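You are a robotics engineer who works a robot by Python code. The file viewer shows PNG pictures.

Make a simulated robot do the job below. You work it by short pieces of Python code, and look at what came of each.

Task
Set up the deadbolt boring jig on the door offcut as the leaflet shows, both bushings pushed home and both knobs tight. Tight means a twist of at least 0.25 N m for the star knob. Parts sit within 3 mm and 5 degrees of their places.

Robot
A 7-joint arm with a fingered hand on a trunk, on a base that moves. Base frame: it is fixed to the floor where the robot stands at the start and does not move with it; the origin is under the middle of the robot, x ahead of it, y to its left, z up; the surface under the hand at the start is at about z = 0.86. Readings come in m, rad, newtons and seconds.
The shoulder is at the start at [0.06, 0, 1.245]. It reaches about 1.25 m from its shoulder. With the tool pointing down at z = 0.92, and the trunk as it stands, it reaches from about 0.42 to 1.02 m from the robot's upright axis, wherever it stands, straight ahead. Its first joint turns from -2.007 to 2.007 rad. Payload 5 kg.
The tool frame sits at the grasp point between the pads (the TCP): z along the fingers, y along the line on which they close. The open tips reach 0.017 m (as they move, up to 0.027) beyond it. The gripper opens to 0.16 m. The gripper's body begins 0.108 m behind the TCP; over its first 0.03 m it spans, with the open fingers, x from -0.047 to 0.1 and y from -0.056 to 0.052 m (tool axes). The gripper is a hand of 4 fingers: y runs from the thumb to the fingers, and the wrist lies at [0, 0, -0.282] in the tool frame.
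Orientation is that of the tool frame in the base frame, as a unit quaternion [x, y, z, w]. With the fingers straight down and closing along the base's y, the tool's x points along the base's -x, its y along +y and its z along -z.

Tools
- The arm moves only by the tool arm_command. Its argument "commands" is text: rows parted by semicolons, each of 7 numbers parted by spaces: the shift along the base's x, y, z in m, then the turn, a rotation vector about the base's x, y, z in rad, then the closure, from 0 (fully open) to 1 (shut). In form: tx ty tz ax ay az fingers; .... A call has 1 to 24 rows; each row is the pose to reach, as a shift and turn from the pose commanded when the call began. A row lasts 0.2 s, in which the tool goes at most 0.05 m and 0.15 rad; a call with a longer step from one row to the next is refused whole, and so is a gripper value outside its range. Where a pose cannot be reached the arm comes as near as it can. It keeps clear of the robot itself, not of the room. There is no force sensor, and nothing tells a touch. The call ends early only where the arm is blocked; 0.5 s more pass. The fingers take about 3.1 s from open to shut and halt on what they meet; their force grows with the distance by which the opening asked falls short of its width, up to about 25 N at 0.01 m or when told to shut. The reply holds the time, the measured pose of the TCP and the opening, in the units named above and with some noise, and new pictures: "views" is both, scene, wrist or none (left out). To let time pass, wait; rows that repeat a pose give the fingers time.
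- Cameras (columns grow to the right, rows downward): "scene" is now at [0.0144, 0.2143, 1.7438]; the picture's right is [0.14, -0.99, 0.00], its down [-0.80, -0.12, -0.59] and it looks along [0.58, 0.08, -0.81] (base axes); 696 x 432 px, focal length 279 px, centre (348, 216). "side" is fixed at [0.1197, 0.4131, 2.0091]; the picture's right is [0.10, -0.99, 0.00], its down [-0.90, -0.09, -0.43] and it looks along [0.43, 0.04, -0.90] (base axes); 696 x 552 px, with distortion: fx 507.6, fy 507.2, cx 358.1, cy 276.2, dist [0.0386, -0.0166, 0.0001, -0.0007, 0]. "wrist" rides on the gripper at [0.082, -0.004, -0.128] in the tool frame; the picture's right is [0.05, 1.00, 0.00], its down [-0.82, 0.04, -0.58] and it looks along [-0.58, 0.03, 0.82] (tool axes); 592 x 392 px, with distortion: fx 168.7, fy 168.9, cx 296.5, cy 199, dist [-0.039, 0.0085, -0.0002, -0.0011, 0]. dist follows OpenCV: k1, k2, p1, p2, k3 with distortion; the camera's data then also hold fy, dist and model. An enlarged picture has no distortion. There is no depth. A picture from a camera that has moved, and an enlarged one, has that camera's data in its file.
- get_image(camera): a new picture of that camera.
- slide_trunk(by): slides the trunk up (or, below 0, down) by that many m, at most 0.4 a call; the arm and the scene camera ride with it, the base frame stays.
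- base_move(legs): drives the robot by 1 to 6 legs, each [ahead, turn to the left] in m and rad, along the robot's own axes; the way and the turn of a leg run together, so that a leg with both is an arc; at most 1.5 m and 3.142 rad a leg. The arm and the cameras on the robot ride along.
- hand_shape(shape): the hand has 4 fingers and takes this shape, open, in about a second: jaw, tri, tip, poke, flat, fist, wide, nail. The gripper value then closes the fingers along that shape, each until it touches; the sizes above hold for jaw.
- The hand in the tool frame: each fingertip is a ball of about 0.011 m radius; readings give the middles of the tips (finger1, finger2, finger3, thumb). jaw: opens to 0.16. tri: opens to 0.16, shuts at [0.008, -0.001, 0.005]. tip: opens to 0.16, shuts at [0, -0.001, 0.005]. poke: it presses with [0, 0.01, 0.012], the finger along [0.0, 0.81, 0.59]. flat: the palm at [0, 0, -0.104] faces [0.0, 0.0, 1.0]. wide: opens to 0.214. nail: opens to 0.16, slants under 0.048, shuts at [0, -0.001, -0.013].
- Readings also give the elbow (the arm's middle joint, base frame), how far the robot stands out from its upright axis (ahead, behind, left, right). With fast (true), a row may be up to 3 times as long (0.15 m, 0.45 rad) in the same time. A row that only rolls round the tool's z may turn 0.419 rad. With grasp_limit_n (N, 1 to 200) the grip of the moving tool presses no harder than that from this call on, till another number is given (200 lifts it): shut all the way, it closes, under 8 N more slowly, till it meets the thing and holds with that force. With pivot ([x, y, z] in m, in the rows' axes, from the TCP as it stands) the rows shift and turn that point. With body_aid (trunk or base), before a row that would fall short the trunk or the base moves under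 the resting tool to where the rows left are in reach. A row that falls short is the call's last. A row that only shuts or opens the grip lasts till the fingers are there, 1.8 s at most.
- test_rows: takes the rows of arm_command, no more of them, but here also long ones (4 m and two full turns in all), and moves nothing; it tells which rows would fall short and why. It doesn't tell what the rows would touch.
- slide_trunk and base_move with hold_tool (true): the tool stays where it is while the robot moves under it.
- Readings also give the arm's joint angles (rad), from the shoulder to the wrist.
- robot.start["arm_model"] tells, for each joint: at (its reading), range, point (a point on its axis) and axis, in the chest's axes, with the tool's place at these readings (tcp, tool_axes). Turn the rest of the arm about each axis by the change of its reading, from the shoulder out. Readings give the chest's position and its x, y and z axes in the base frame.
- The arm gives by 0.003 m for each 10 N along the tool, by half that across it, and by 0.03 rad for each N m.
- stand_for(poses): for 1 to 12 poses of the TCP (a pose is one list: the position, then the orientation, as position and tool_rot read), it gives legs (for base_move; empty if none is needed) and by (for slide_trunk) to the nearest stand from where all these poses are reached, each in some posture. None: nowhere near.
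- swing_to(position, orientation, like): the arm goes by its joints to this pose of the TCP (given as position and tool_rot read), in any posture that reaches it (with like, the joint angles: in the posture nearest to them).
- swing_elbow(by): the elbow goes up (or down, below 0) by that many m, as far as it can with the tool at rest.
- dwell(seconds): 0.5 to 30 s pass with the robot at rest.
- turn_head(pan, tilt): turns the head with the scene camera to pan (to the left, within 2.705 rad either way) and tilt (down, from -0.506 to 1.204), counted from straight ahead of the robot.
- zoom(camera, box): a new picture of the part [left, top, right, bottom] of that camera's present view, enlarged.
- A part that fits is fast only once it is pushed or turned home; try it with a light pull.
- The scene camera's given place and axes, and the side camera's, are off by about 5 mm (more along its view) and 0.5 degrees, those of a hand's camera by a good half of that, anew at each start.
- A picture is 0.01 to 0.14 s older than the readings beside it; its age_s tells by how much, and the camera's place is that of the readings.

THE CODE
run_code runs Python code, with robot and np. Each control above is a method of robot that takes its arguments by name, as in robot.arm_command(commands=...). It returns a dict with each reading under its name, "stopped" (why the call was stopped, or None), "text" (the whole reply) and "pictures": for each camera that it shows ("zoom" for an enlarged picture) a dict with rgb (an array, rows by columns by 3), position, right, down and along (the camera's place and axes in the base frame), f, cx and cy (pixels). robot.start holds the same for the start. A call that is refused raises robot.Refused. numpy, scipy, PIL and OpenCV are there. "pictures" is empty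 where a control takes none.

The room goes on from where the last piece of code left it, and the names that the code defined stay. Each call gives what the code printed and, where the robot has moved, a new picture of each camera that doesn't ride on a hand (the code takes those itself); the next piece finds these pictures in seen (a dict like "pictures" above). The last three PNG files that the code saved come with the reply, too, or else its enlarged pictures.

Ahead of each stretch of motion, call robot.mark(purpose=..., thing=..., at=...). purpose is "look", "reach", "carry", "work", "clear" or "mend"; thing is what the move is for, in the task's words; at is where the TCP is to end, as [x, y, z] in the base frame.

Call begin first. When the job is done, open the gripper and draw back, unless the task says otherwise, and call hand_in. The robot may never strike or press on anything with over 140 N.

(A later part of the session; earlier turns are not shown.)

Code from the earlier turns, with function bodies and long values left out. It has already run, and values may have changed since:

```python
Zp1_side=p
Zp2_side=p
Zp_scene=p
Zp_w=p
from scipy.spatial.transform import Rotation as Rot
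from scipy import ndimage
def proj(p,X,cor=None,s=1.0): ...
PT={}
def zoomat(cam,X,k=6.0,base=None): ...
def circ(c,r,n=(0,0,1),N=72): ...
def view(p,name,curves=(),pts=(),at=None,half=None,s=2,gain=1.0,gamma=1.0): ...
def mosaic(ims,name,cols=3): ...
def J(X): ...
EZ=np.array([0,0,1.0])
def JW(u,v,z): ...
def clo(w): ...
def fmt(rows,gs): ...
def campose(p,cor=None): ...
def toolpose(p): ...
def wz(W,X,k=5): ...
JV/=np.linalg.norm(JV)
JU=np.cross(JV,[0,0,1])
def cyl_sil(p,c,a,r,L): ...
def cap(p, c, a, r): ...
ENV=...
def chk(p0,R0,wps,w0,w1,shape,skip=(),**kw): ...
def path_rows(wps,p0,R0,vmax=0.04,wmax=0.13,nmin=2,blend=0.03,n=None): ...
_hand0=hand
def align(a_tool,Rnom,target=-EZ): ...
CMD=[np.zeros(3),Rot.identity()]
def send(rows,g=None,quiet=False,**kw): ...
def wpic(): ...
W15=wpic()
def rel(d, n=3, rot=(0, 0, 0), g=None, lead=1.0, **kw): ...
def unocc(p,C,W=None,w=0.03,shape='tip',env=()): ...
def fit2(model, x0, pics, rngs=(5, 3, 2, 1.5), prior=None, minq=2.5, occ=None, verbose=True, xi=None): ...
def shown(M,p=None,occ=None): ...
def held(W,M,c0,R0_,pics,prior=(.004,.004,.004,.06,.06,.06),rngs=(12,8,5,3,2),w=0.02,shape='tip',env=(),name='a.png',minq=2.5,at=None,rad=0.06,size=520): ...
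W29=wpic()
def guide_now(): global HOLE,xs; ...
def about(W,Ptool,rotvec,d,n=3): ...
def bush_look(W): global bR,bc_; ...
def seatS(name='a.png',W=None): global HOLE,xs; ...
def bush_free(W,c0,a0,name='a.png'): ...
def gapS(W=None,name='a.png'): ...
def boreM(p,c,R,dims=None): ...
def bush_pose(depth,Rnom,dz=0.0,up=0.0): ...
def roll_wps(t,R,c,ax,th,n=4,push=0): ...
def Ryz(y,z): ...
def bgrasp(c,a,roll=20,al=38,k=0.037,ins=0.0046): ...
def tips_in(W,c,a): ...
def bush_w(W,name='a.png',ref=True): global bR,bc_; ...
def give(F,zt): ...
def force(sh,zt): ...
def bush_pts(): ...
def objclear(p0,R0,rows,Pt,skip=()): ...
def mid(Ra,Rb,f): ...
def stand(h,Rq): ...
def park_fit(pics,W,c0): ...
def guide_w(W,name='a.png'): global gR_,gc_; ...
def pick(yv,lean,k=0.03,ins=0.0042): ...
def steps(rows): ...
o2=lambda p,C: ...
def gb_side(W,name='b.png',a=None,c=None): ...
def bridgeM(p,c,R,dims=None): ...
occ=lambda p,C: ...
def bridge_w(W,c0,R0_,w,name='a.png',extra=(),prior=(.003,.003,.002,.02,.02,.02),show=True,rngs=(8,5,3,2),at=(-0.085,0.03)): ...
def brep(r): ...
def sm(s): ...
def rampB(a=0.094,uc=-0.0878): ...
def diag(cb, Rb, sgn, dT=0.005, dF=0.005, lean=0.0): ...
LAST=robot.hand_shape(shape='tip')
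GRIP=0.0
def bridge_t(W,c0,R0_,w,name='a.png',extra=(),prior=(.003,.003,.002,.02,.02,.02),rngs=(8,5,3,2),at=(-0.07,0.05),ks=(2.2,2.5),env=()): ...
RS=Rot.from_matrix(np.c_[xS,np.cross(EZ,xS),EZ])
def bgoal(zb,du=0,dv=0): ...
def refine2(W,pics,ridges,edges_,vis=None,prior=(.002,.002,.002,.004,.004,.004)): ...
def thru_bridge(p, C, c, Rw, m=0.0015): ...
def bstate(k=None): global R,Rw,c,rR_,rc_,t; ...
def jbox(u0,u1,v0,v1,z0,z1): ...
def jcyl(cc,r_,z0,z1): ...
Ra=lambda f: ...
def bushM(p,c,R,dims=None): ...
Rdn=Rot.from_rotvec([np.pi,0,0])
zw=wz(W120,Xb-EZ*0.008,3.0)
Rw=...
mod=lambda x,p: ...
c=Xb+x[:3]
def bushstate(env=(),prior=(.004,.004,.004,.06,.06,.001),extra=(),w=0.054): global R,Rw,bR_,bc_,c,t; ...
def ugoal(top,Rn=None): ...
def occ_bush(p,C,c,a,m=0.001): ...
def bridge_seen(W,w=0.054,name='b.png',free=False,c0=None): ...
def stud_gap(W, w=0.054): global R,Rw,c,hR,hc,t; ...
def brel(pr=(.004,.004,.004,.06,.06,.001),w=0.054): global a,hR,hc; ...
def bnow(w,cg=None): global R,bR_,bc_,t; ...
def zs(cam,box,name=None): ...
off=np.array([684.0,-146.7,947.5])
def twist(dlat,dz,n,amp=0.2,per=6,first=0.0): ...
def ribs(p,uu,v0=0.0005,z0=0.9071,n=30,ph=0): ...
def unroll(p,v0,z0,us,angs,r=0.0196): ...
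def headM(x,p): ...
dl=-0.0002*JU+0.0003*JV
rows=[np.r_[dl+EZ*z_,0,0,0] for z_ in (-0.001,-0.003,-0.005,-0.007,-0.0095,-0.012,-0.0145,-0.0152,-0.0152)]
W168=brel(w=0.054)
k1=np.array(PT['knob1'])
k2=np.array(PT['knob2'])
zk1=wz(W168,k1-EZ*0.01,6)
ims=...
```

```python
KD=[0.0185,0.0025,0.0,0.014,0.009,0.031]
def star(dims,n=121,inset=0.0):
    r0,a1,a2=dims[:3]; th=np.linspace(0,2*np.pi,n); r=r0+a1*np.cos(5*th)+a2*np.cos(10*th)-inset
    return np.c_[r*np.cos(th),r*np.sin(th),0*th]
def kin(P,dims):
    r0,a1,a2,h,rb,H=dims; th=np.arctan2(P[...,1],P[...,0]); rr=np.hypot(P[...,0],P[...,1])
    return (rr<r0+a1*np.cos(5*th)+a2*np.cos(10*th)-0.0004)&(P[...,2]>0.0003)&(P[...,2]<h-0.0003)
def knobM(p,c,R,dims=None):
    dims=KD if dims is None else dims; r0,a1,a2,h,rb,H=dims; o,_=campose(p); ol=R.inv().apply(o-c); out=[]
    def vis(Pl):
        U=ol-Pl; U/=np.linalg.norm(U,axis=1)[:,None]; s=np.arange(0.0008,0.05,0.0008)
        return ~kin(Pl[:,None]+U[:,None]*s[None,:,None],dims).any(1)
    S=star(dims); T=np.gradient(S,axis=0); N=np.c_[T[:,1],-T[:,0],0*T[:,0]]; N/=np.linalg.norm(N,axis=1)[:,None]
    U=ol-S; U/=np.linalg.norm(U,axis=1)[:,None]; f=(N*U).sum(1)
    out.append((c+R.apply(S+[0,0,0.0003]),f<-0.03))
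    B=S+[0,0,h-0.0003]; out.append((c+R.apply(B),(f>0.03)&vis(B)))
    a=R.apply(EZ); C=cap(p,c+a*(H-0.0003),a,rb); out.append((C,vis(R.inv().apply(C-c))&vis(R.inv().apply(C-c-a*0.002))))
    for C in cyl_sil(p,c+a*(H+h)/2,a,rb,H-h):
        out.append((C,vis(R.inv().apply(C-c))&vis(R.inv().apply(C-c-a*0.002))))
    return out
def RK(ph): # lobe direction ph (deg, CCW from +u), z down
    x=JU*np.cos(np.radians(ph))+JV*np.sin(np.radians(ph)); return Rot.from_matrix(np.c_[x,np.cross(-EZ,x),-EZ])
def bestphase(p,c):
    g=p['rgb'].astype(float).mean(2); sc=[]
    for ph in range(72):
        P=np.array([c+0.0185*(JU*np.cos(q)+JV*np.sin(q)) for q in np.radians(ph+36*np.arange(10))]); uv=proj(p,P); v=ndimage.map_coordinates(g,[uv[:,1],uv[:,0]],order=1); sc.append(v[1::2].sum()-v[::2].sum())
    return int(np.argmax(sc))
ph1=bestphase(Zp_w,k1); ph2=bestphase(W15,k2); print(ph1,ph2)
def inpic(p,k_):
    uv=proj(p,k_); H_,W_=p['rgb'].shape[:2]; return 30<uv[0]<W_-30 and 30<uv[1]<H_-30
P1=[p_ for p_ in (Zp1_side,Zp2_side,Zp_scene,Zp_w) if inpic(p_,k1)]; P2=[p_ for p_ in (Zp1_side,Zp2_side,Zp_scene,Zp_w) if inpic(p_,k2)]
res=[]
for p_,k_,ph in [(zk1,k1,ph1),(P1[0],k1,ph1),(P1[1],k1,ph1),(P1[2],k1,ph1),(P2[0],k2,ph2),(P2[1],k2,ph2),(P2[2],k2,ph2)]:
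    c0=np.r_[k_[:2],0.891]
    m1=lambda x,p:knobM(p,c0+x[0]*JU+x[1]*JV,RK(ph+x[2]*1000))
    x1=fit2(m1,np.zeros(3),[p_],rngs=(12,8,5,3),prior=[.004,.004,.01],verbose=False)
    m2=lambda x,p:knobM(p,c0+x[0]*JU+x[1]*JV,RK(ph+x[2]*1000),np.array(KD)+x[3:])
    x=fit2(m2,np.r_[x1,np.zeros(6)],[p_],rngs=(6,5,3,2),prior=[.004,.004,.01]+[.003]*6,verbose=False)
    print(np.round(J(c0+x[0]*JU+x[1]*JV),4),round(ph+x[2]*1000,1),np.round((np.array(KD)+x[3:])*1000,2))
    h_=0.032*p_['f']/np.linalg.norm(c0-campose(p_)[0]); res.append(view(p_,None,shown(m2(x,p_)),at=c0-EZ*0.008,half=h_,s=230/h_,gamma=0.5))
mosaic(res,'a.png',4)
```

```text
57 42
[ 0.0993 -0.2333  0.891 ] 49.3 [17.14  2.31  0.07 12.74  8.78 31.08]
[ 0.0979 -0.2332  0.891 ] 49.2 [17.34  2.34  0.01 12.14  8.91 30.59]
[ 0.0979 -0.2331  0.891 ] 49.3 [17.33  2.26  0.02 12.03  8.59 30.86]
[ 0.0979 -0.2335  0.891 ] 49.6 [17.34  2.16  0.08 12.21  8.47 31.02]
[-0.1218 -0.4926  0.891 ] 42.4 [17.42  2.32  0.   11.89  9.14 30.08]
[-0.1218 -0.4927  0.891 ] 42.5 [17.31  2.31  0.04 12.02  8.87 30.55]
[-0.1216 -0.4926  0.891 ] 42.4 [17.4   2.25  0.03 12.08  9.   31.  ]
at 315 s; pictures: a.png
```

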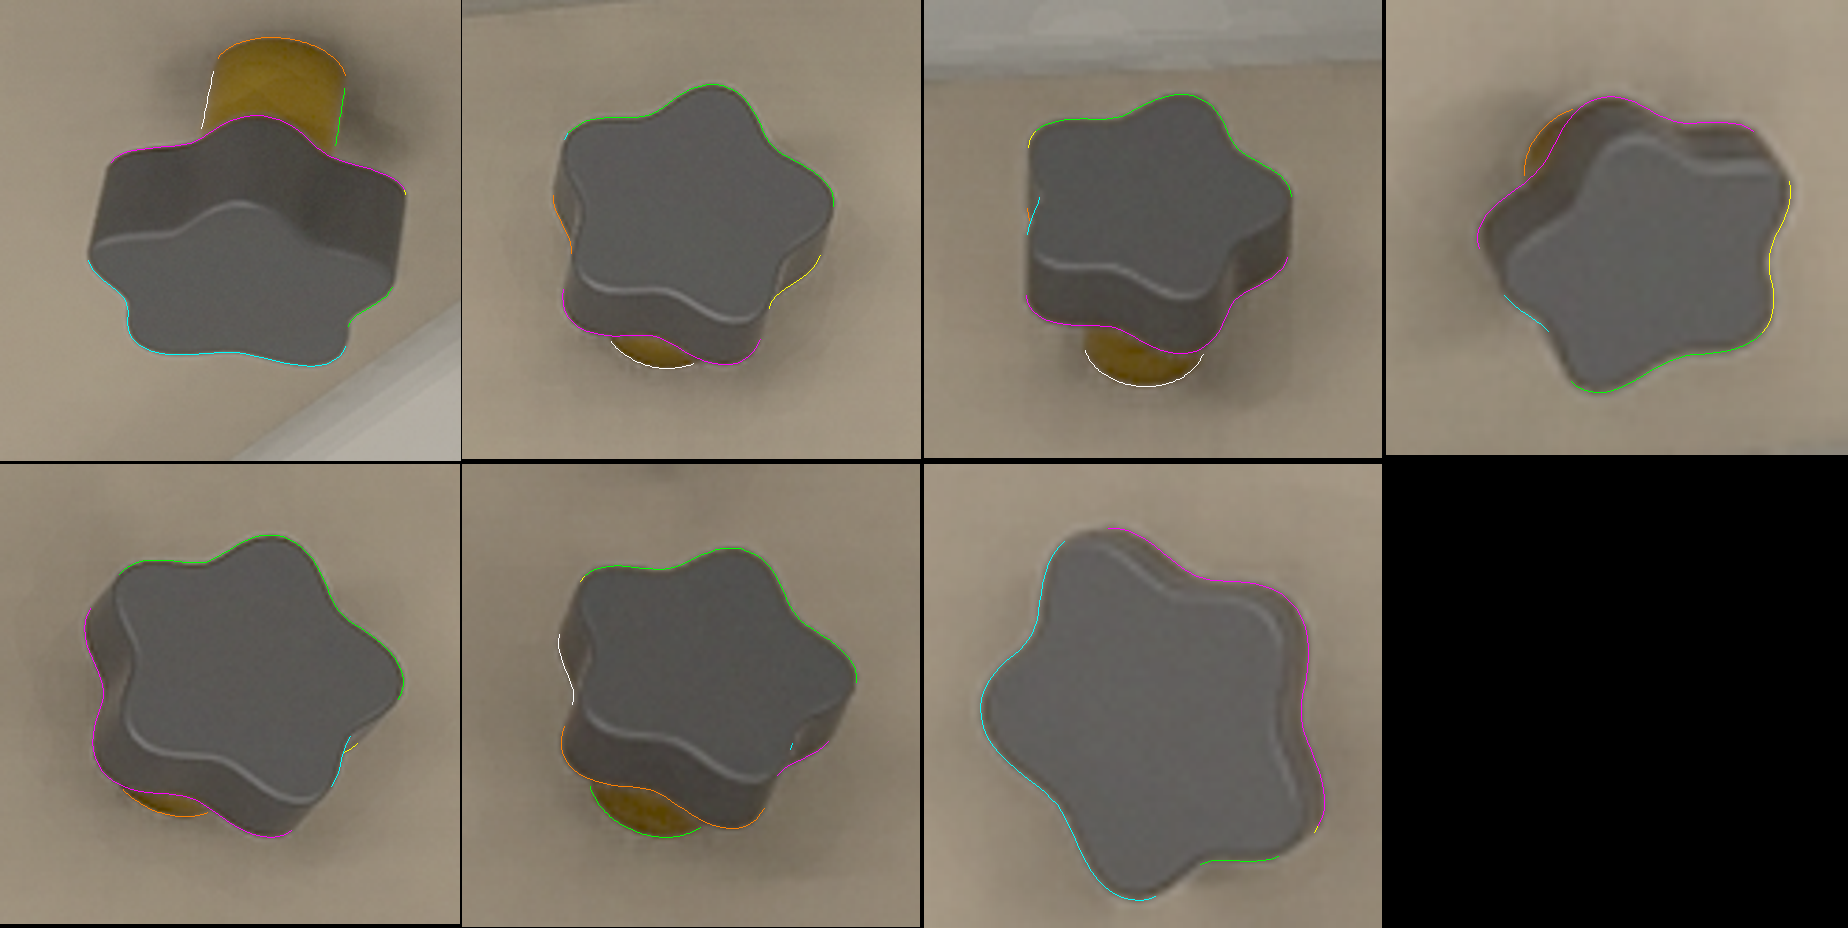

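```python
KD=[0.01735,0.0023,0.0,0.0121,0.0089,0.0307]
K1=(JW(0.0979,-0.2332,0.8907),49.3); K2=(JW(-0.1218,-0.4927,0.8907),42.4)
robot.mark(purpose='clear',thing='large bushing',at=[float(x) for x in JW(0,0,1.0)])
g0=GRIP
zs_l=[0.004,0.007,0.007,0.012,0.028,0.046,0.055]
rows=[np.r_[0,0,z_,0,0,0] for z_ in zs_l]
r=send(rows,[g0,g0]+[clo(0.068)]*5)
W169=bnow(0.066)
```

```text
{'t': 317.4, 'stopped': None, 'position': [0.6457, 0.5071, 1.001], 'tool_rot': [0.342, 0.939, -0.003, 0.02], 'opening': 0.0691, 'joint angles': [-0.763, 0.822, -0.056, 1.464, 0.005, 0.843, -0.15]}
tips [[0.03, 0.124, -0.0139], [0.0005, 0.0455, 0.0076], [-0.03, 0.1255, -0.0147], [0.0002, -0.0471, 0.004]] chest [0.0005, 0.0005, 1.2438]
fit [-0.001   0.0011  0.0007  0.0001  0.0001  0.    ] n [209] med 0.1
top [-0.0002  0.0023  0.9534] axis deg (u,v) [-0.    0.01] in tool [0.003  0.0003 0.0486] tool [-0.0001  0.001   1.002 ]
[array([0.036 , 0.0269, 0.0413]), array([-0.0371, -0.03  ,  0.0444])]
fit [-0.0017  0.0008  0.0008 -0.0056  0.0024 -0.0011] n [157, 123] med 0.15
hole [-0.0008  0.0019  0.9378] bridge tilt [-0.2  -0.29] shank end - hole [ 0.0005  0.0004 -0.0111] shoulder - hole [ 0.0005  0.0004 -0.0001]
at 317 s; pictures: scene, side, a.png, b.png
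```

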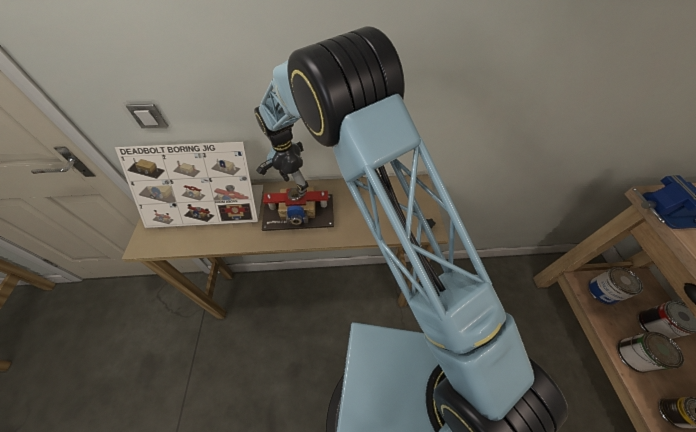

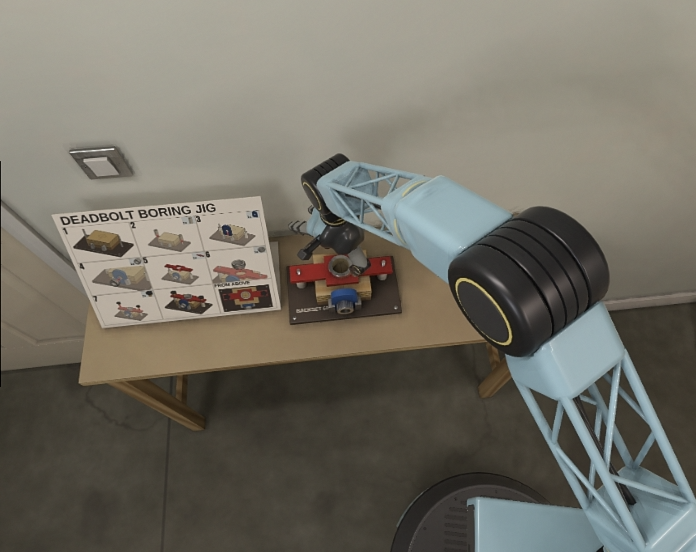

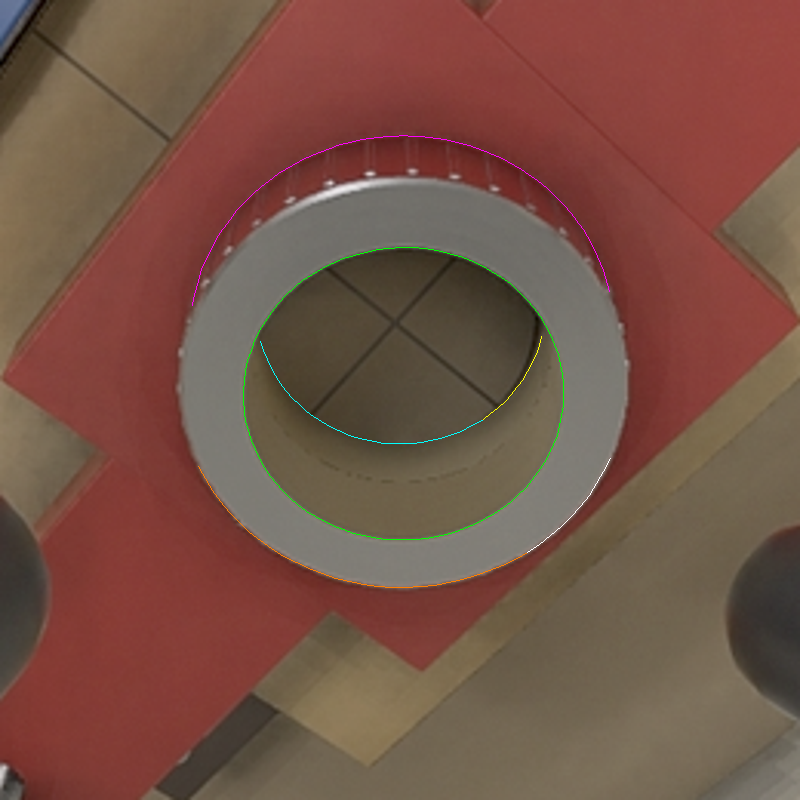

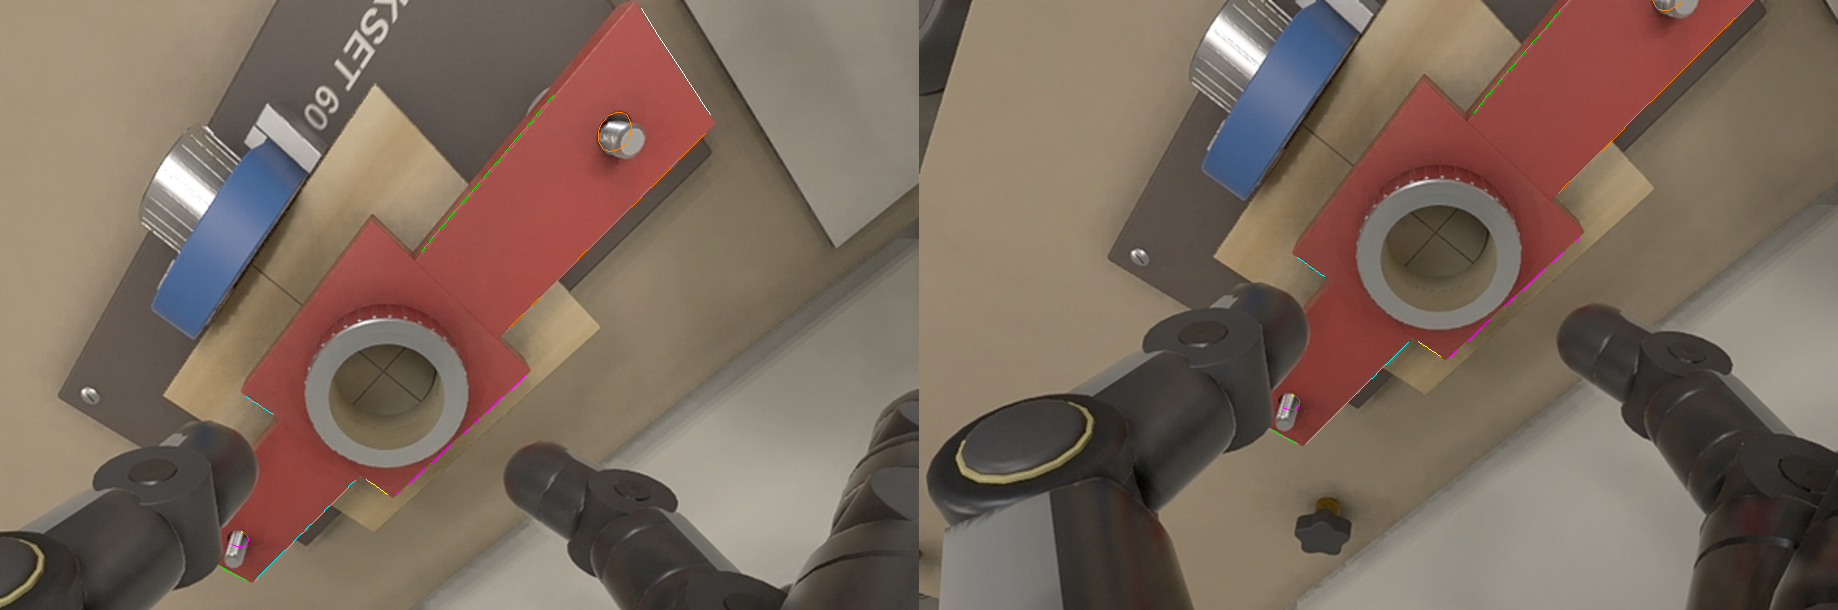

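```python
def Rpsi(psi): return Ryz(JU*np.cos(np.radians(psi))+JV*np.sin(np.radians(psi)),-EZ)
def psi_of(R): y=R.apply([0,1,0]); return np.degrees(np.arctan2(y@JV,y@JU))
KG=np.array([0,0.0008,-0.0012])  # knob top centre in the tool frame when gripped
gR=Rpsi(150.4); gt=K2[0]-gR.apply(KG)
robot.mark(purpose='reach',thing='star knob',at=[float(x) for x in gt])
LAST=robot.hand_shape(shape='jaw'); GRIP=0
t,R=toolpose(W169)
wps=[(JW(-0.04,-0.17,1.015),mid(R,gR,0.35)),(gt+EZ*0.075+JV*0.03,mid(R,gR,0.93)),(gt+EZ*0.035,gR)]
rows=chk(t,R,wps,0.16,0.052,'jaw',skip=('knob2',),n=19,blend=0.05); print(steps(rows))
print(robot.test_rows(commands=fmt(rows,[clo(0.052)]*len(rows)))['text'])
```

```text
19 rows; least clearance [(35.3, 'bushL', 'f1', 2), (37.4, 'bushL', 'f1', 3), (41.7, 'guide', 'th', 0)]
(np.float64(0.03166069769804405), 0.11711719544272363)
every row is in reach
fingertips at the last pose, as now bent (base frame): [[0.536, -0.002, 0.917], [0.547, 0.026, 0.917], [0.554, 0.056, 0.918], [0.718, -0.027, 0.918]]
at 318 s; pictures: scene, side
```

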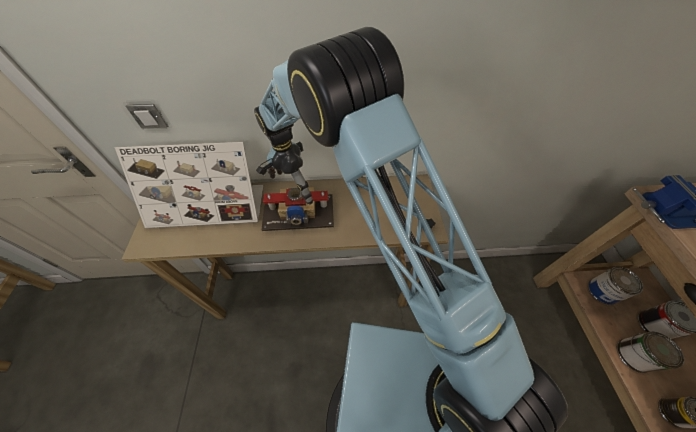

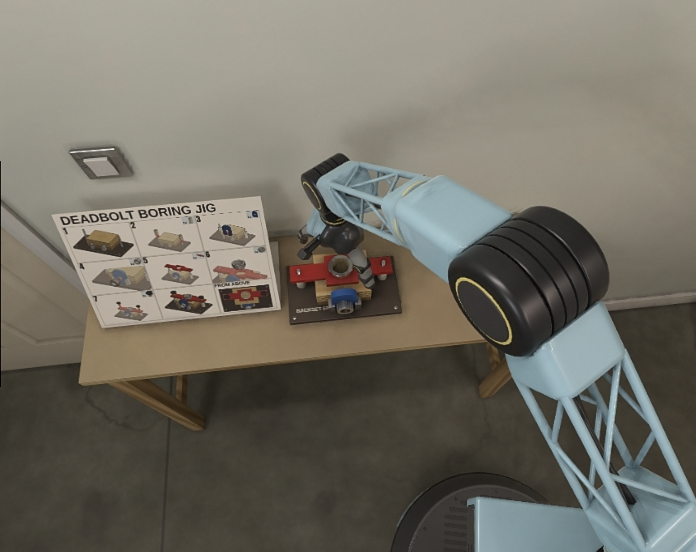

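```python
r=send(rows,clo(0.052))
def kseen(c0,R0_,w=0.05,free=False,extra=(),name='a.png',W=None,env=(),rngs=(14,9,5,3,2),k=4.5):
    global t,R,c,Rw,kc_,kR_
    W=wpic() if W is None else W; t,R=toolpose(W); zw=wz(W,c0+R0_.apply(EZ)*0.008,k)
    pr=(.004,.004,.003)+((.08,.08,.15) if free else (.003,.003,.15))
    kc_,kR_,c,Rw=held(W,knobM,R.inv().apply(c0-t),R.inv()*R0_,[zw]+list(extra),prior=pr,w=w,shape='jaw',rad=0.04,size=800,rngs=rngs,env=env,name=name)
    a=Rw.apply(EZ); x=Rw.apply([1,0,0]); ph=np.degrees(np.arctan2(x@JV,x@JU))
    print('top',np.round(J(c),4),'axis deg',np.round(np.degrees([a@JU,a@JV]),2),'lobe',round(ph%72,1),'in tool',np.round(kc_,4),'tool',np.round(J(t),4),'psi',round(psi_of(R),1),'psi-valley',round((psi_of(R)-ph)%72-36,1))
    return W
W170=kseen(K2[0],RK(K2[1]),w=0.052)
```

```text
{'t': 322.8, 'stopped': None, 'position': [0.6324, -0.0028, 0.9226], 'tool_rot': [-0.593, 0.805, 0.004, 0.001], 'opening': 0.052, 'joint angles': [0.335, 0.721, 0.403, 2.046, -0.571, 0.485, -2.349]}
tips [[0.0304, 0.0359, 0.0073], [0.0006, 0.0356, 0.006], [-0.0302, 0.0353, 0.0055], [-0.0005, -0.0386, 0.0049]] chest [0.0001, -0.0006, 1.246]
fit [ 0.0007 -0.0001 -0.0002  0.0045 -0.0004  0.0028] n [117] med 0.16
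top [-0.1211 -0.4929  0.8905] axis deg [0.08 0.25] lobe 42.6 in tool [-0.001  -0.0003  0.0296] tool [-0.122  -0.4938  0.9202] psi 150.5 psi-valley -0.0
at 323 s; pictures: scene, side, a.png
```

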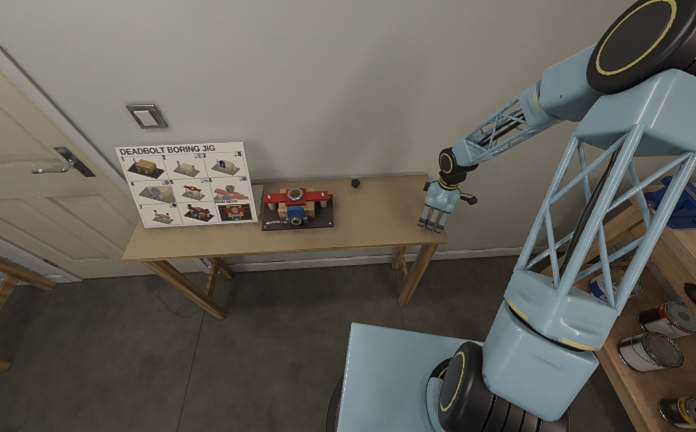

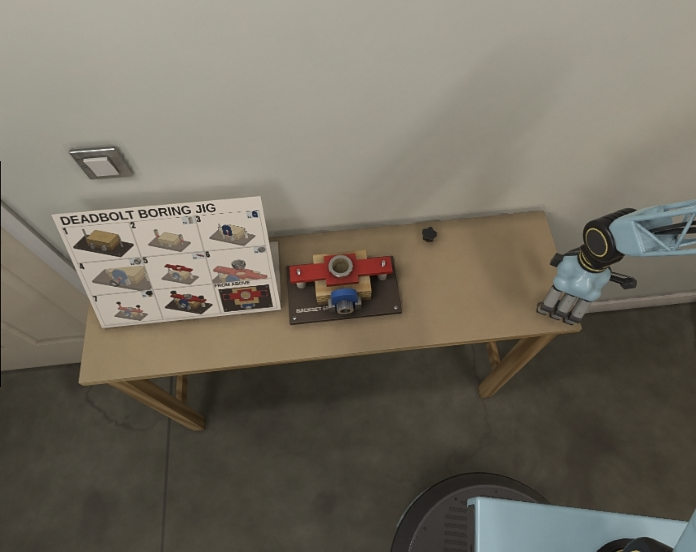

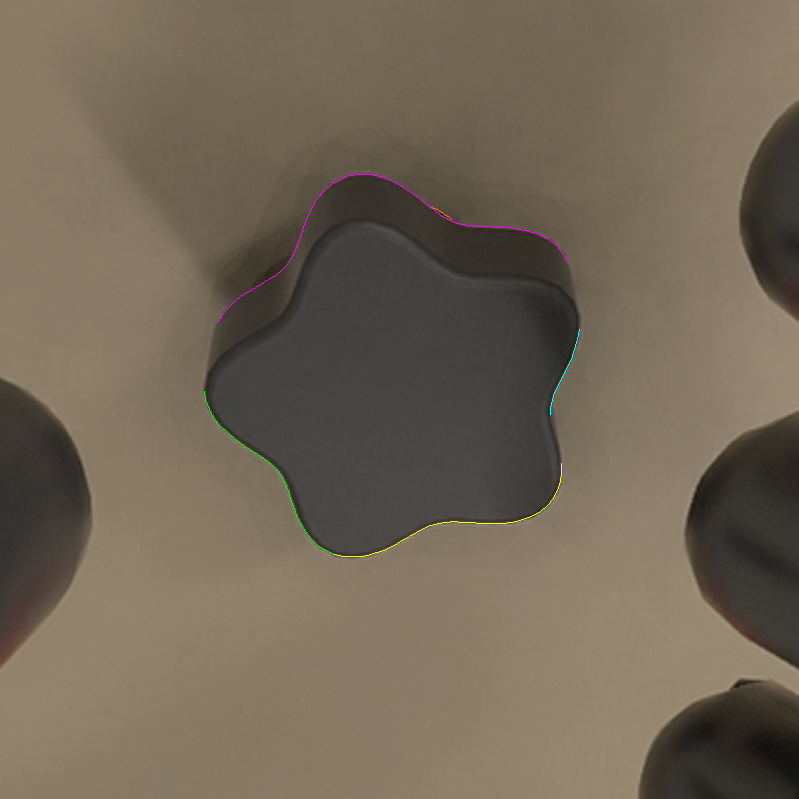

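```python
zsA=zoomat('side',JW(0,0,0.935),6); zcA=zoomat('scene',JW(0,0,0.935),6)
gt=c-gR.apply(KG)
rows=path_rows([(gt,gR)],t,R,n=4); print(np.round(rows[-1]*1000,1))
r=send(rows+[rows[-1]]*2,[clo(0.052)]*4+[clo(0.034),clo(0.018)])
W171=kseen(c,Rw,w=0.032,free=True)
def jigfit(pics,name='b.png'):
    cb=JW(0,0,0.9527)
    x=fit2(lambda x,p:bushM(p,cb+x[0]*JU+x[1]*JV+x[2]*EZ,Rdn),np.zeros(3),pics,rngs=(6,4,3,2),prior=[.003,.003,.0005],verbose=False); cb=cb+x[0]*JU+x[1]*JV+x[2]*EZ
    c0=JW(0,0,0.9367); occ=lambda p,C:unocc(p,C,None,env=('guide',))&occ_bush(p,C,cb,-EZ)
    mod=lambda y,p:bridgeM(p,c0+y[0]*JU+y[1]*JV+y[2]*EZ,Rot.from_rotvec(EZ*y[3])*RS)
    y=fit2(mod,np.zeros(4),pics,rngs=(6,4,3,2),prior=[.003,.003,.0005,.01],occ=occ,verbose=False)
    print('bushing',np.round(J(cb),4),'bridge',np.round(y*1000,2))
    mosaic([view(p,None,shown(mod(y,p),p,occ)+shown(bushM(p,cb,Rdn)),pts=[PT['studL'],PT['studR'],PT['cross']],s=1.35,gamma=0.7) for p in pics],name,2)
jigfit([zsA,zcA]); print(J(PT['studL']),J(PT['studR']),J(PT['cross']))
```

```text
[  1.4   0.8 -30.8  -5.6   0.3  -2.2]
{'t': 326.2, 'stopped': None, 'position': [0.6353, -0.0013, 0.8944], 'tool_rot': [-0.592, 0.806, 0.0, 0.0], 'opening': 0.0248, 'joint angles': [0.293, 0.768, 0.358, 2.033, -0.607, 0.445, -2.311]}
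tips [[0.03, 0.0116, 0.0029], [-0.0004, 0.032, 0.008], [-0.0296, 0.0122, 0.0034], [0.0004, -0.0217, 0.003]] chest [-0.0002, -0.0005, 1.246]
fit [-0.0037 -0.0051  0.0097 -0.0645 -0.0788 -0.0155] n [38] med 0.39
top [-0.1258 -0.4972  0.9002] axis deg [ 3.67 -4.34] lobe 41.7 in tool [ 0.0052  0.0029 -0.0073] tool [-0.1208 -0.4941  0.8929] psi 150.5 psi-valley 0.8
bushing [-0.0006  0.0014  0.9528] bridge [-0.72  0.98  0.06 -0.54]
[0.     0.1    0.9509] [ 0.     -0.1     0.9509] [-0.      0.      0.9252]
at 326 s; pictures: scene, side, a.png, b.png
```

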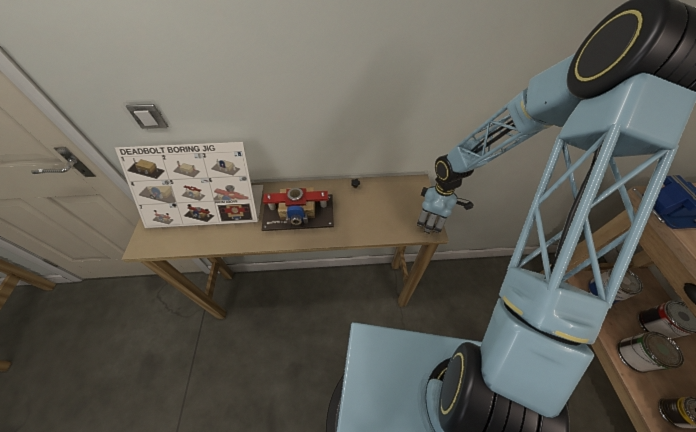

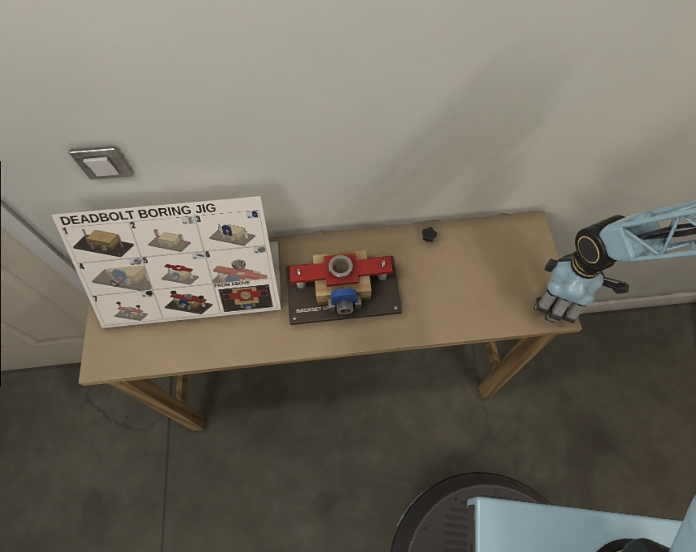

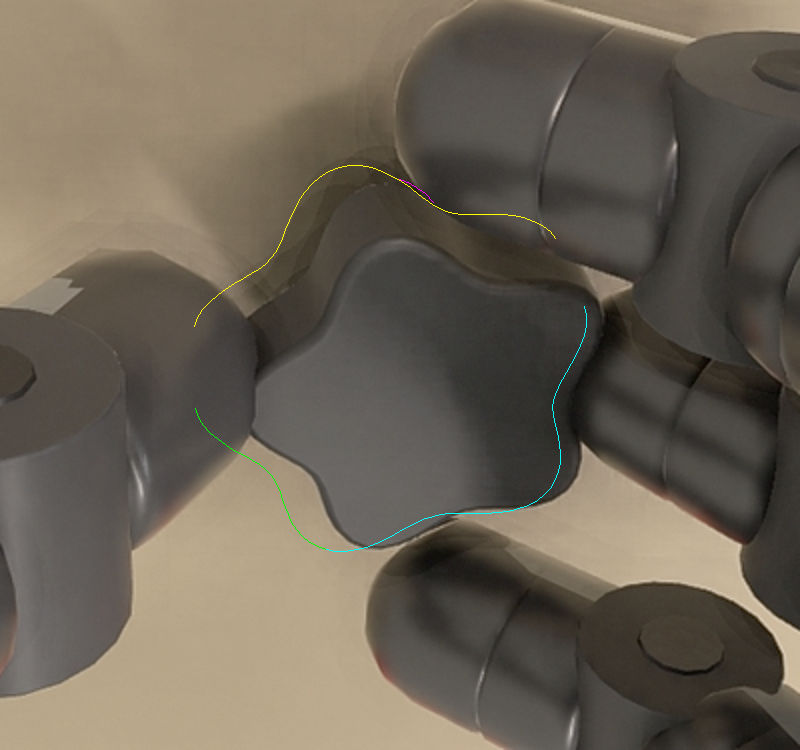

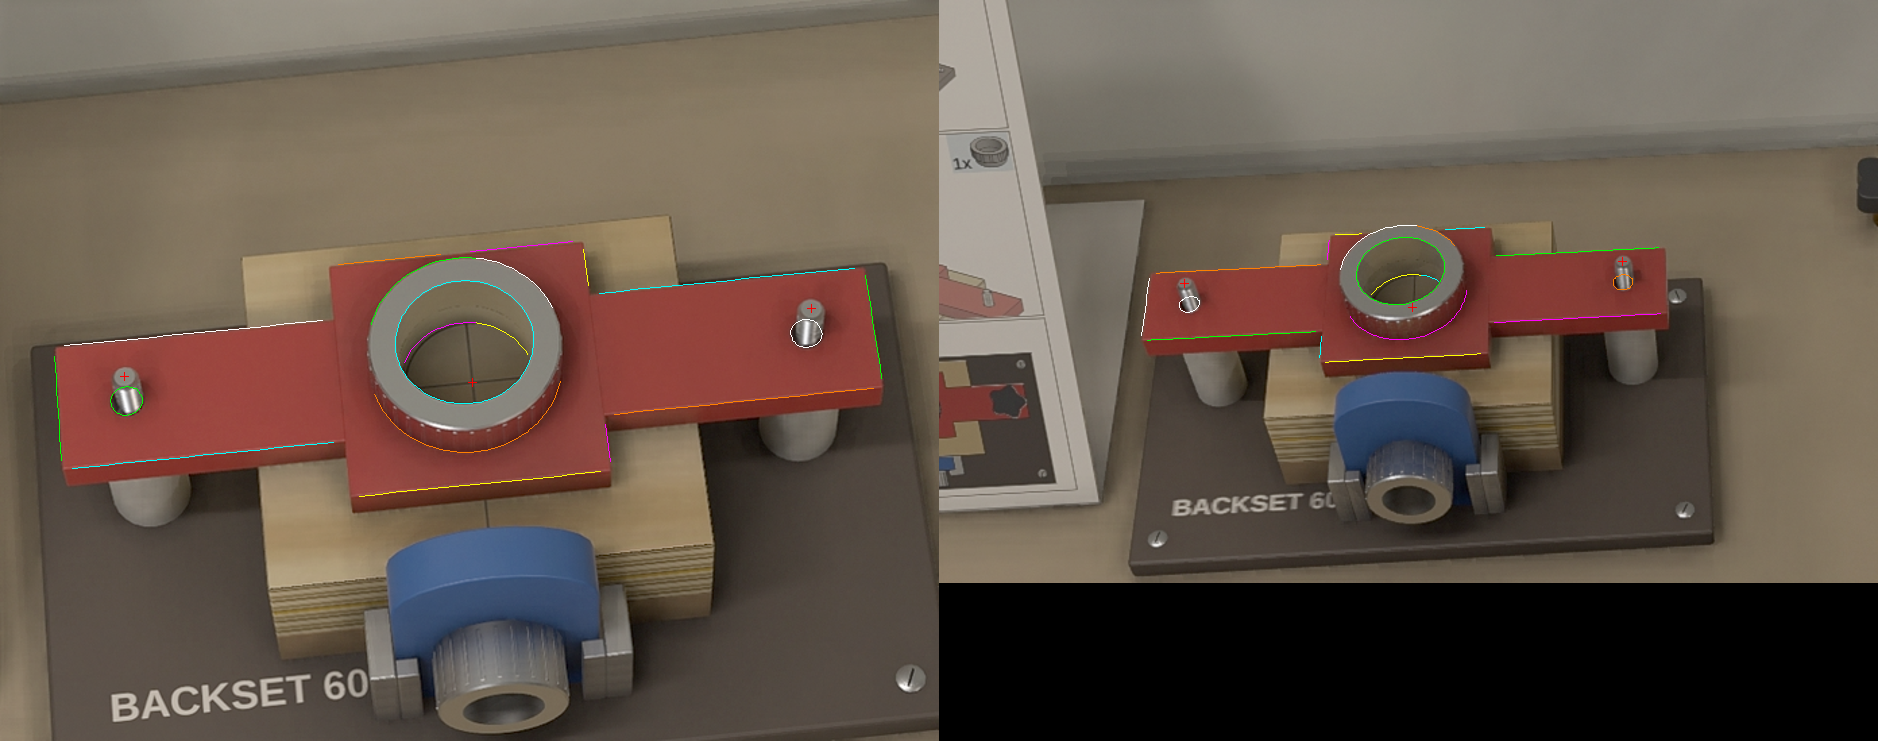

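```python
def knobT(p,c,R):
    S=star(KD,inset=0.00015)+[0,0,0.0002]; return [(c+R.apply(S),np.ones(len(S),bool))]
def handS(tips=None):
    tips=np.array(LAST['fingertips'] if tips is None else tips); S=[]
    for i in range(4):
        w=2*(abs(tips[i][1])-(0.0105 if i<3 else 0.0125)); S0,L0=_hand0(w,'jaw'); k=L0==(['f1','f2','f3','th'][i]); q=S0[k].copy()
        q[:,0]+=(tips[i][0]-q[0,0])*np.clip((q[:,2]+0.11)/0.115,0,1); S.append(q)
    return np.concatenate(S)
def hocc(p,C,W,m=0.0):
    o,_=campose(p); D=C-o; Ln=np.linalg.norm(D,axis=1); U=D/Ln[:,None]; S=handS(); t_,R_=toolpose(W); P=t_+R_.apply(S[:,:3])-o
    al=U@P.T; d2=(P*P).sum(1)[None]-al**2; rr=S[:,3]+m
    return ~((d2<rr**2)&(al-np.sqrt(np.maximum(rr**2-d2,0))<Ln[:,None]-0.002)&(al>0)).any(1)
def gscore(p,G,C):
    uv=proj(p,C); T=np.gradient(uv,axis=0); N=np.c_[T[:,1],-T[:,0]]; N/=np.linalg.norm(N,axis=1)[:,None]+1e-9
    gx=ndimage.map_coordinates(G[1],[uv[:,1],uv[:,0]],order=1); gy=ndimage.map_coordinates(G[0],[uv[:,1],uv[:,0]],order=1)
    return np.minimum(abs(gx*N[:,0]+gy*N[:,1]),0.06).mean()
def kfit(c0,R0_,W=None,free=True,name='a.png',search=(0.004,8),zpr=0.003,tilt=0.04,k=4.5,extra=(),quiet=False):
    global t,R,c,Rw,kc_,kR_,zw
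    W=wpic() if W is None else W; t,R=toolpose(W); a0=R0_.apply(EZ); zw=wz(W,c0+a0*0.006,k)
    G=np.gradient(ndimage.gaussian_filter(np.log(zw['rgb'].astype(float).mean(2)+8),1.5))
    best=(-1,)
    ex,ey=R0_.apply([1,0,0]),R0_.apply([0,1,0]); S=star(KD,61,inset=0.00015)
    for dp in np.arange(-search[1],search[1]+0.1,4):
        Rq=Rot.from_rotvec(EZ*np.radians(dp))*R0_; Sq=Rq.apply(S)
        for dx in np.arange(-search[0],search[0]+1e-6,0.0005):
            for dy in np.arange(-search[0],search[0]+1e-6,0.0005):
                cq=c0+ex*dx+ey*dy; s=gscore(zw,G,cq+Sq)
                if s>best[0]: best=(s,cq,Rq)
    c1,R1=best[1:]
    def mod(x,p):
        cc=c1+x[:3]; RR=Rot.from_rotvec(x[3:])*R1; M=knobM(p,cc,RR)
        return (knobT(p,cc,RR) if p['cam']=='wrist' else M[:1])+M[1:]
    occ=lambda p,C:hocc(p,C,W)
    pics=[zw]+list(extra)
    x=fit2(mod,np.zeros(6),pics,rngs=(5,4,3,2),prior=(.003,.003,zpr,tilt,tilt,.1) if free else (.003,.003,zpr,.002,.002,.1),occ=occ,minq=1.0,verbose=not quiet)
    c=c1+x[:3]; Rw=Rot.from_rotvec(x[3:])*R1; kc_=R.inv().apply(c-t); kR_=R.inv()*Rw
    a=Rw.apply(EZ); xx=Rw.apply([1,0,0]); ph=np.degrees(np.arctan2(xx@JV,xx@JU))
    print('top',np.round(J(c),4),'axis deg',np.round(np.degrees([a@JU,a@JV]),2),'lobe',round(ph%72,1),'in tool',np.round(kc_,4),'tool',np.round(J(t),4),'psi',round(psi_of(R),1),'psi-valley',round((psi_of(R)-ph)%72-36,1))
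    if name:
        ims=[]
        for p in pics:
            h=0.04*p['f']/np.linalg.norm(c-campose(p)[0]); ims.append(view(p,None,shown(mod(x,p),p,occ),at=c+a*0.006,half=h,s=400/h,gamma=0.6))
        mosaic(ims,name,2)
    return W
t,R=toolpose(W171)
_=kfit(t+R.apply([0,0.006,0.002]),RK(42.6),W=W171)
```

```text
fit [-0.0005 -0.0009  0.0011 -0.0166 -0.0907 -0.0501] n [129] med 0.32
top [-0.1263 -0.4909  0.892 ] axis deg [ 4.81 -2.15] lobe 43.8 in tool [-0.0001  0.0064  0.0009] tool [-0.1208 -0.4941  0.8929] psi 150.5 psi-valley -1.3
at 326 s; pictures: a.png
```

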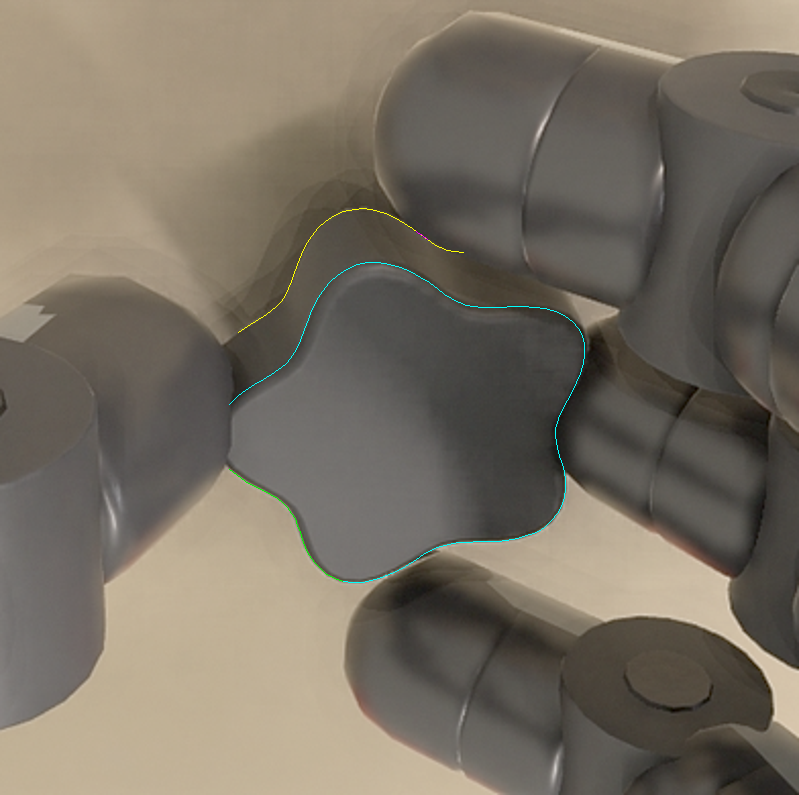

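```python
SR=JW(0,-0.1,0.9509); SL=JW(0,0.1,0.9509)
robot.mark(purpose='carry',thing='star knob',at=[float(x) for x in SR+EZ*0.025])
r=rel([0,0,0.03],n=3)
W172=wpic(); t,R=toolpose(W172); _=kfit(t+R.apply(kc_),R*kR_,W=W172,search=(0.002,4),tilt=0.06)
zs_=zoomat('side',c,6); zc_=zoomat('scene',c,6)
mosaic([view(p,None,shown(knobM(p,c,Rw)),at=c-EZ*0.015,half=h_,s=400/h_,gamma=0.6) for p,h_ in((zs_,130),(zc_,80))],'b.png',2)
```

```text
{'t': 327.3, 'stopped': None, 'position': [0.634, 0.0007, 0.9219], 'tool_rot': [-0.592, 0.806, -0.001, 0.0], 'opening': 0.0249, 'joint angles': [0.325, 0.719, 0.398, 2.044, -0.581, 0.489, -2.332]}
tips [[0.0308, 0.0139, 0.0032], [-0.0001, 0.0316, 0.0071], [-0.03, 0.0145, 0.0042], [0.0006, -0.0247, 0.0036]] chest [0.0001, -0.0005, 1.2459]
fit [ 0.0001  0.0007 -0.001   0.0084  0.0318 -0.0026] n [156] med 0.24
top [-0.1247 -0.4893  0.9199] axis deg [ 3.17 -1.36] lobe 43.6 in tool [-0.0002  0.0046  0.0017] tool [-0.1207 -0.4918  0.9216] psi 150.5 psi-valley -1.1
at 327 s; pictures: scene, side, a.png, b.png
```

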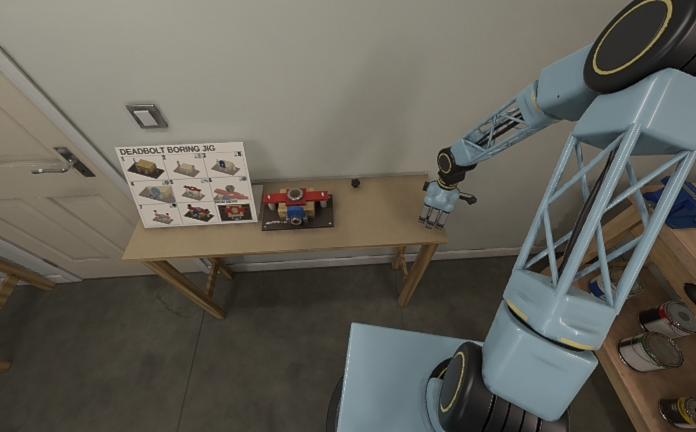

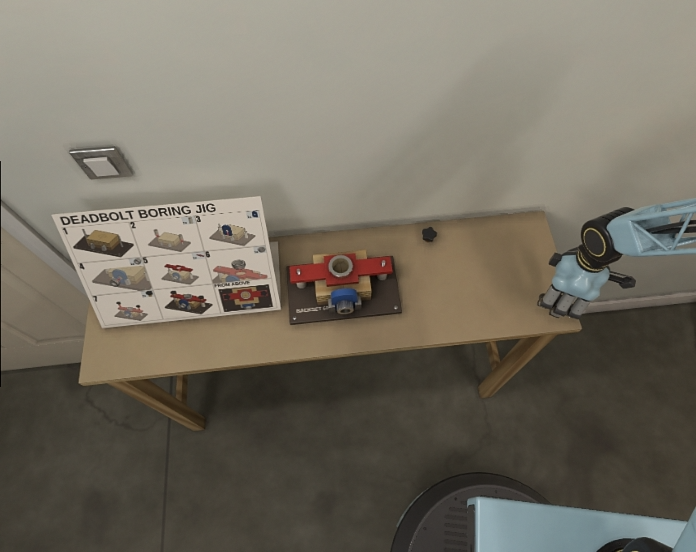

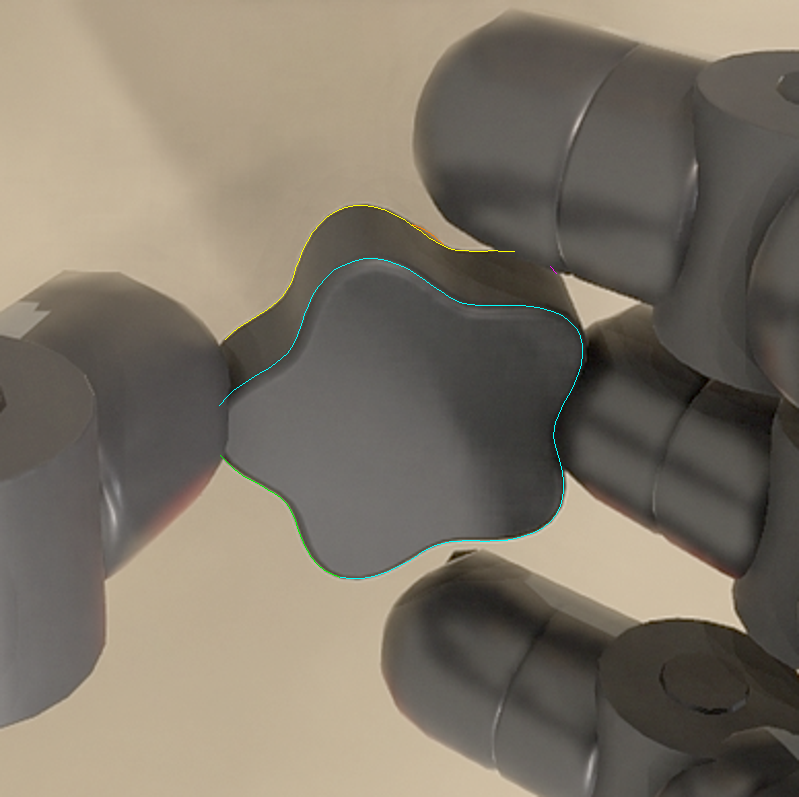

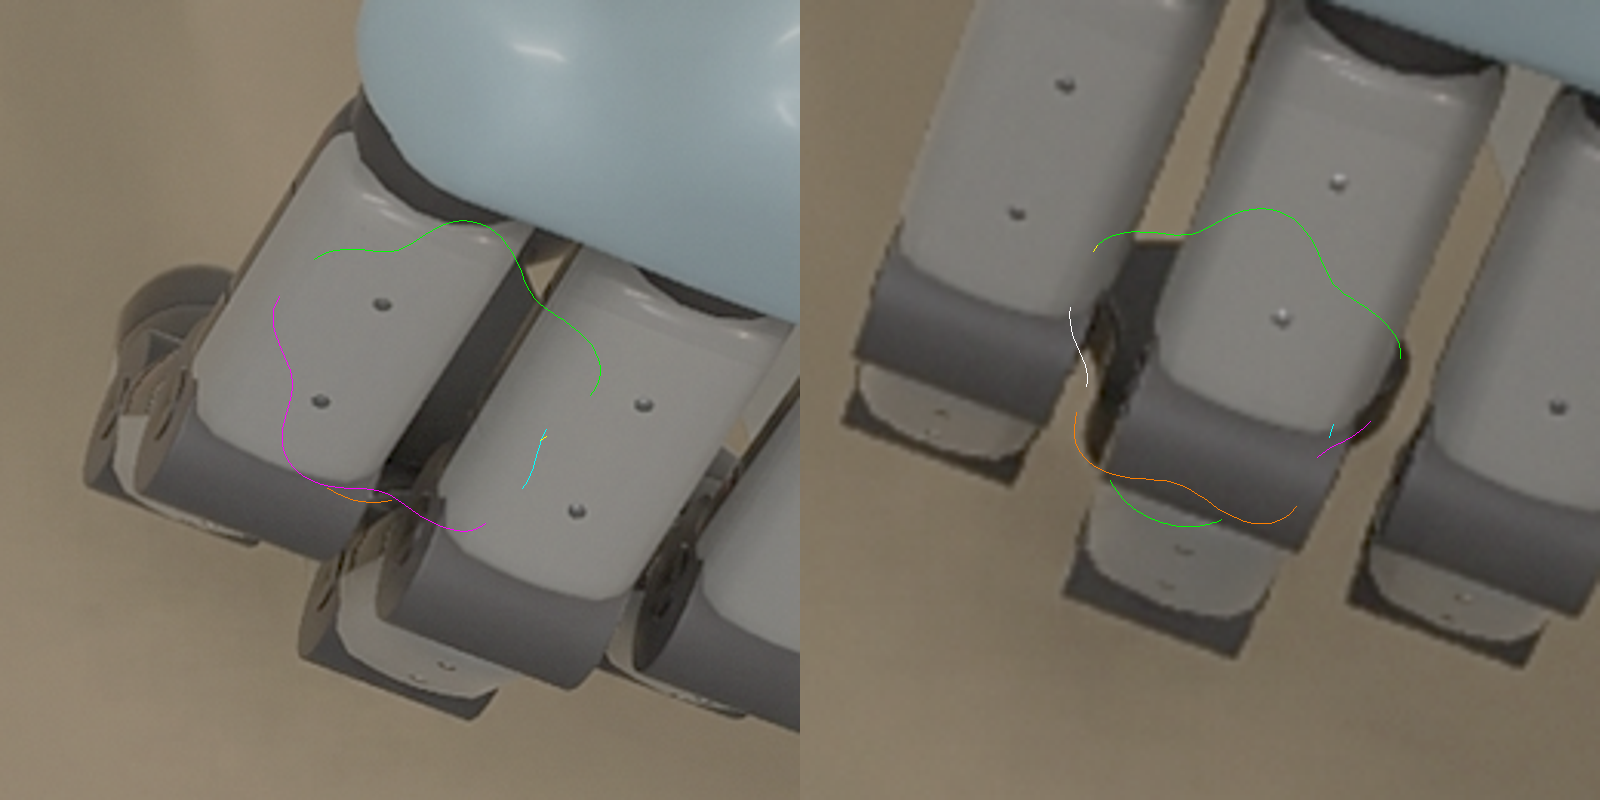

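```python
print(LAST['text'].split('\n')[8])
ENV.pop('knob2',None)
def kgoal(top,Rn):
    Rg=align(kR_.apply(EZ),Rn); return np.array(top)-Rg.apply(kc_),Rg
gt,gR=kgoal(SR+EZ*(0.012+KD[5]),Rpsi(186))
wps=[(t+EZ*0.04+JV*0.02,mid(R,gR,0.1)),(JW(-0.025,-0.21,1.018),mid(R,gR,0.8)),(gt+EZ*0.02,gR),(gt,gR)]
rows=chk(t,R,wps,0.032,0.032,'jaw',n=15,blend=0.03); print(steps(rows))
Pk=kc_+kR_.apply(np.r_[star(KD,20),circ(np.array([0,0,KD[5]]),KD[4],EZ,12)])
print(objclear(t,R,rows,Pk,()))
tr=robot.test_rows(commands=fmt(rows,[GRIP]*len(rows)))['text']; print(tr)
if tr.startswith('every'):
    r=send(rows); print(r['text'].split('\n')[8])
    W173=wpic(); t,R=toolpose(W173); _=kfit(t+R.apply(kc_),R*kR_,W=W173,search=(0.001,0),tilt=0.06)
    view(wz(W173,SR,2.0),'b.png',pts=[SR,SR-EZ*0.0142],s=2,gamma=0.7)
```

```text
joints allow a turn about the tool's z of: [6.283, -1.222]
15 rows; least clearance [(31.9, 'studR', 'f2', 14), (38.0, 'studR', 'f2', 13), (50.6, 'studR', 'th', 12)]
(np.float64(0.03564282870946001), 0.054655884599049784)
object [(36.7, 'table'), (58.2, 'table'), (74.0, 'table'), (81.2, 'table'), (88.3, 'table'), (95.5, 'table'), (102.6, 'table'), (109.8, 'table'), (116.9, 'table'), (100.6, 'bridgeA'), (73.0, 'bridgeA'), (50.2, 'studR'), (30.6, 'studR'), (17.7, 'studR'), (12.4, 'studR')]
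None
every row is in reach
fingertips at the last pose, as now bent (base frame): [[0.669, 0.377, 0.993], [0.643, 0.4, 0.991], [0.649, 0.434, 0.993], [0.696, 0.417, 0.991]]
{'t': 330.8, 'stopped': None, 'position': [0.6707, 0.4101, 0.9955], 'tool_rot': [0.811, -0.584, -0.015, 0.027], 'opening': 0.0232, 'joint angles': [-0.176, 0.906, 0.644, 1.525, -0.592, 0.977, -2.461]}
tips [[0.0303, 0.0146, 0.0038], [0.0004, 0.0297, 0.0072], [-0.0298, 0.0163, 0.0036], [0.0004, -0.0256, 0.0043]] chest [-0.0001, -0.0002, 1.2461]
joints allow a turn about the tool's z of: [6.283, -0.873]
fit [ 0.0001 -0.0005 -0.0003  0.0201  0.0231 -0.0061] n [143] med 0.2
top [-0.0015 -0.0983  0.9935] axis deg [-1.12  1.49] lobe 6.9 in tool [0.0001 0.0035 0.0019] tool [ 0.0021 -0.0977  0.9952] psi -173.8 psi-valley -0.7
at 331 s; pictures: scene, side, a.png, b.png
```

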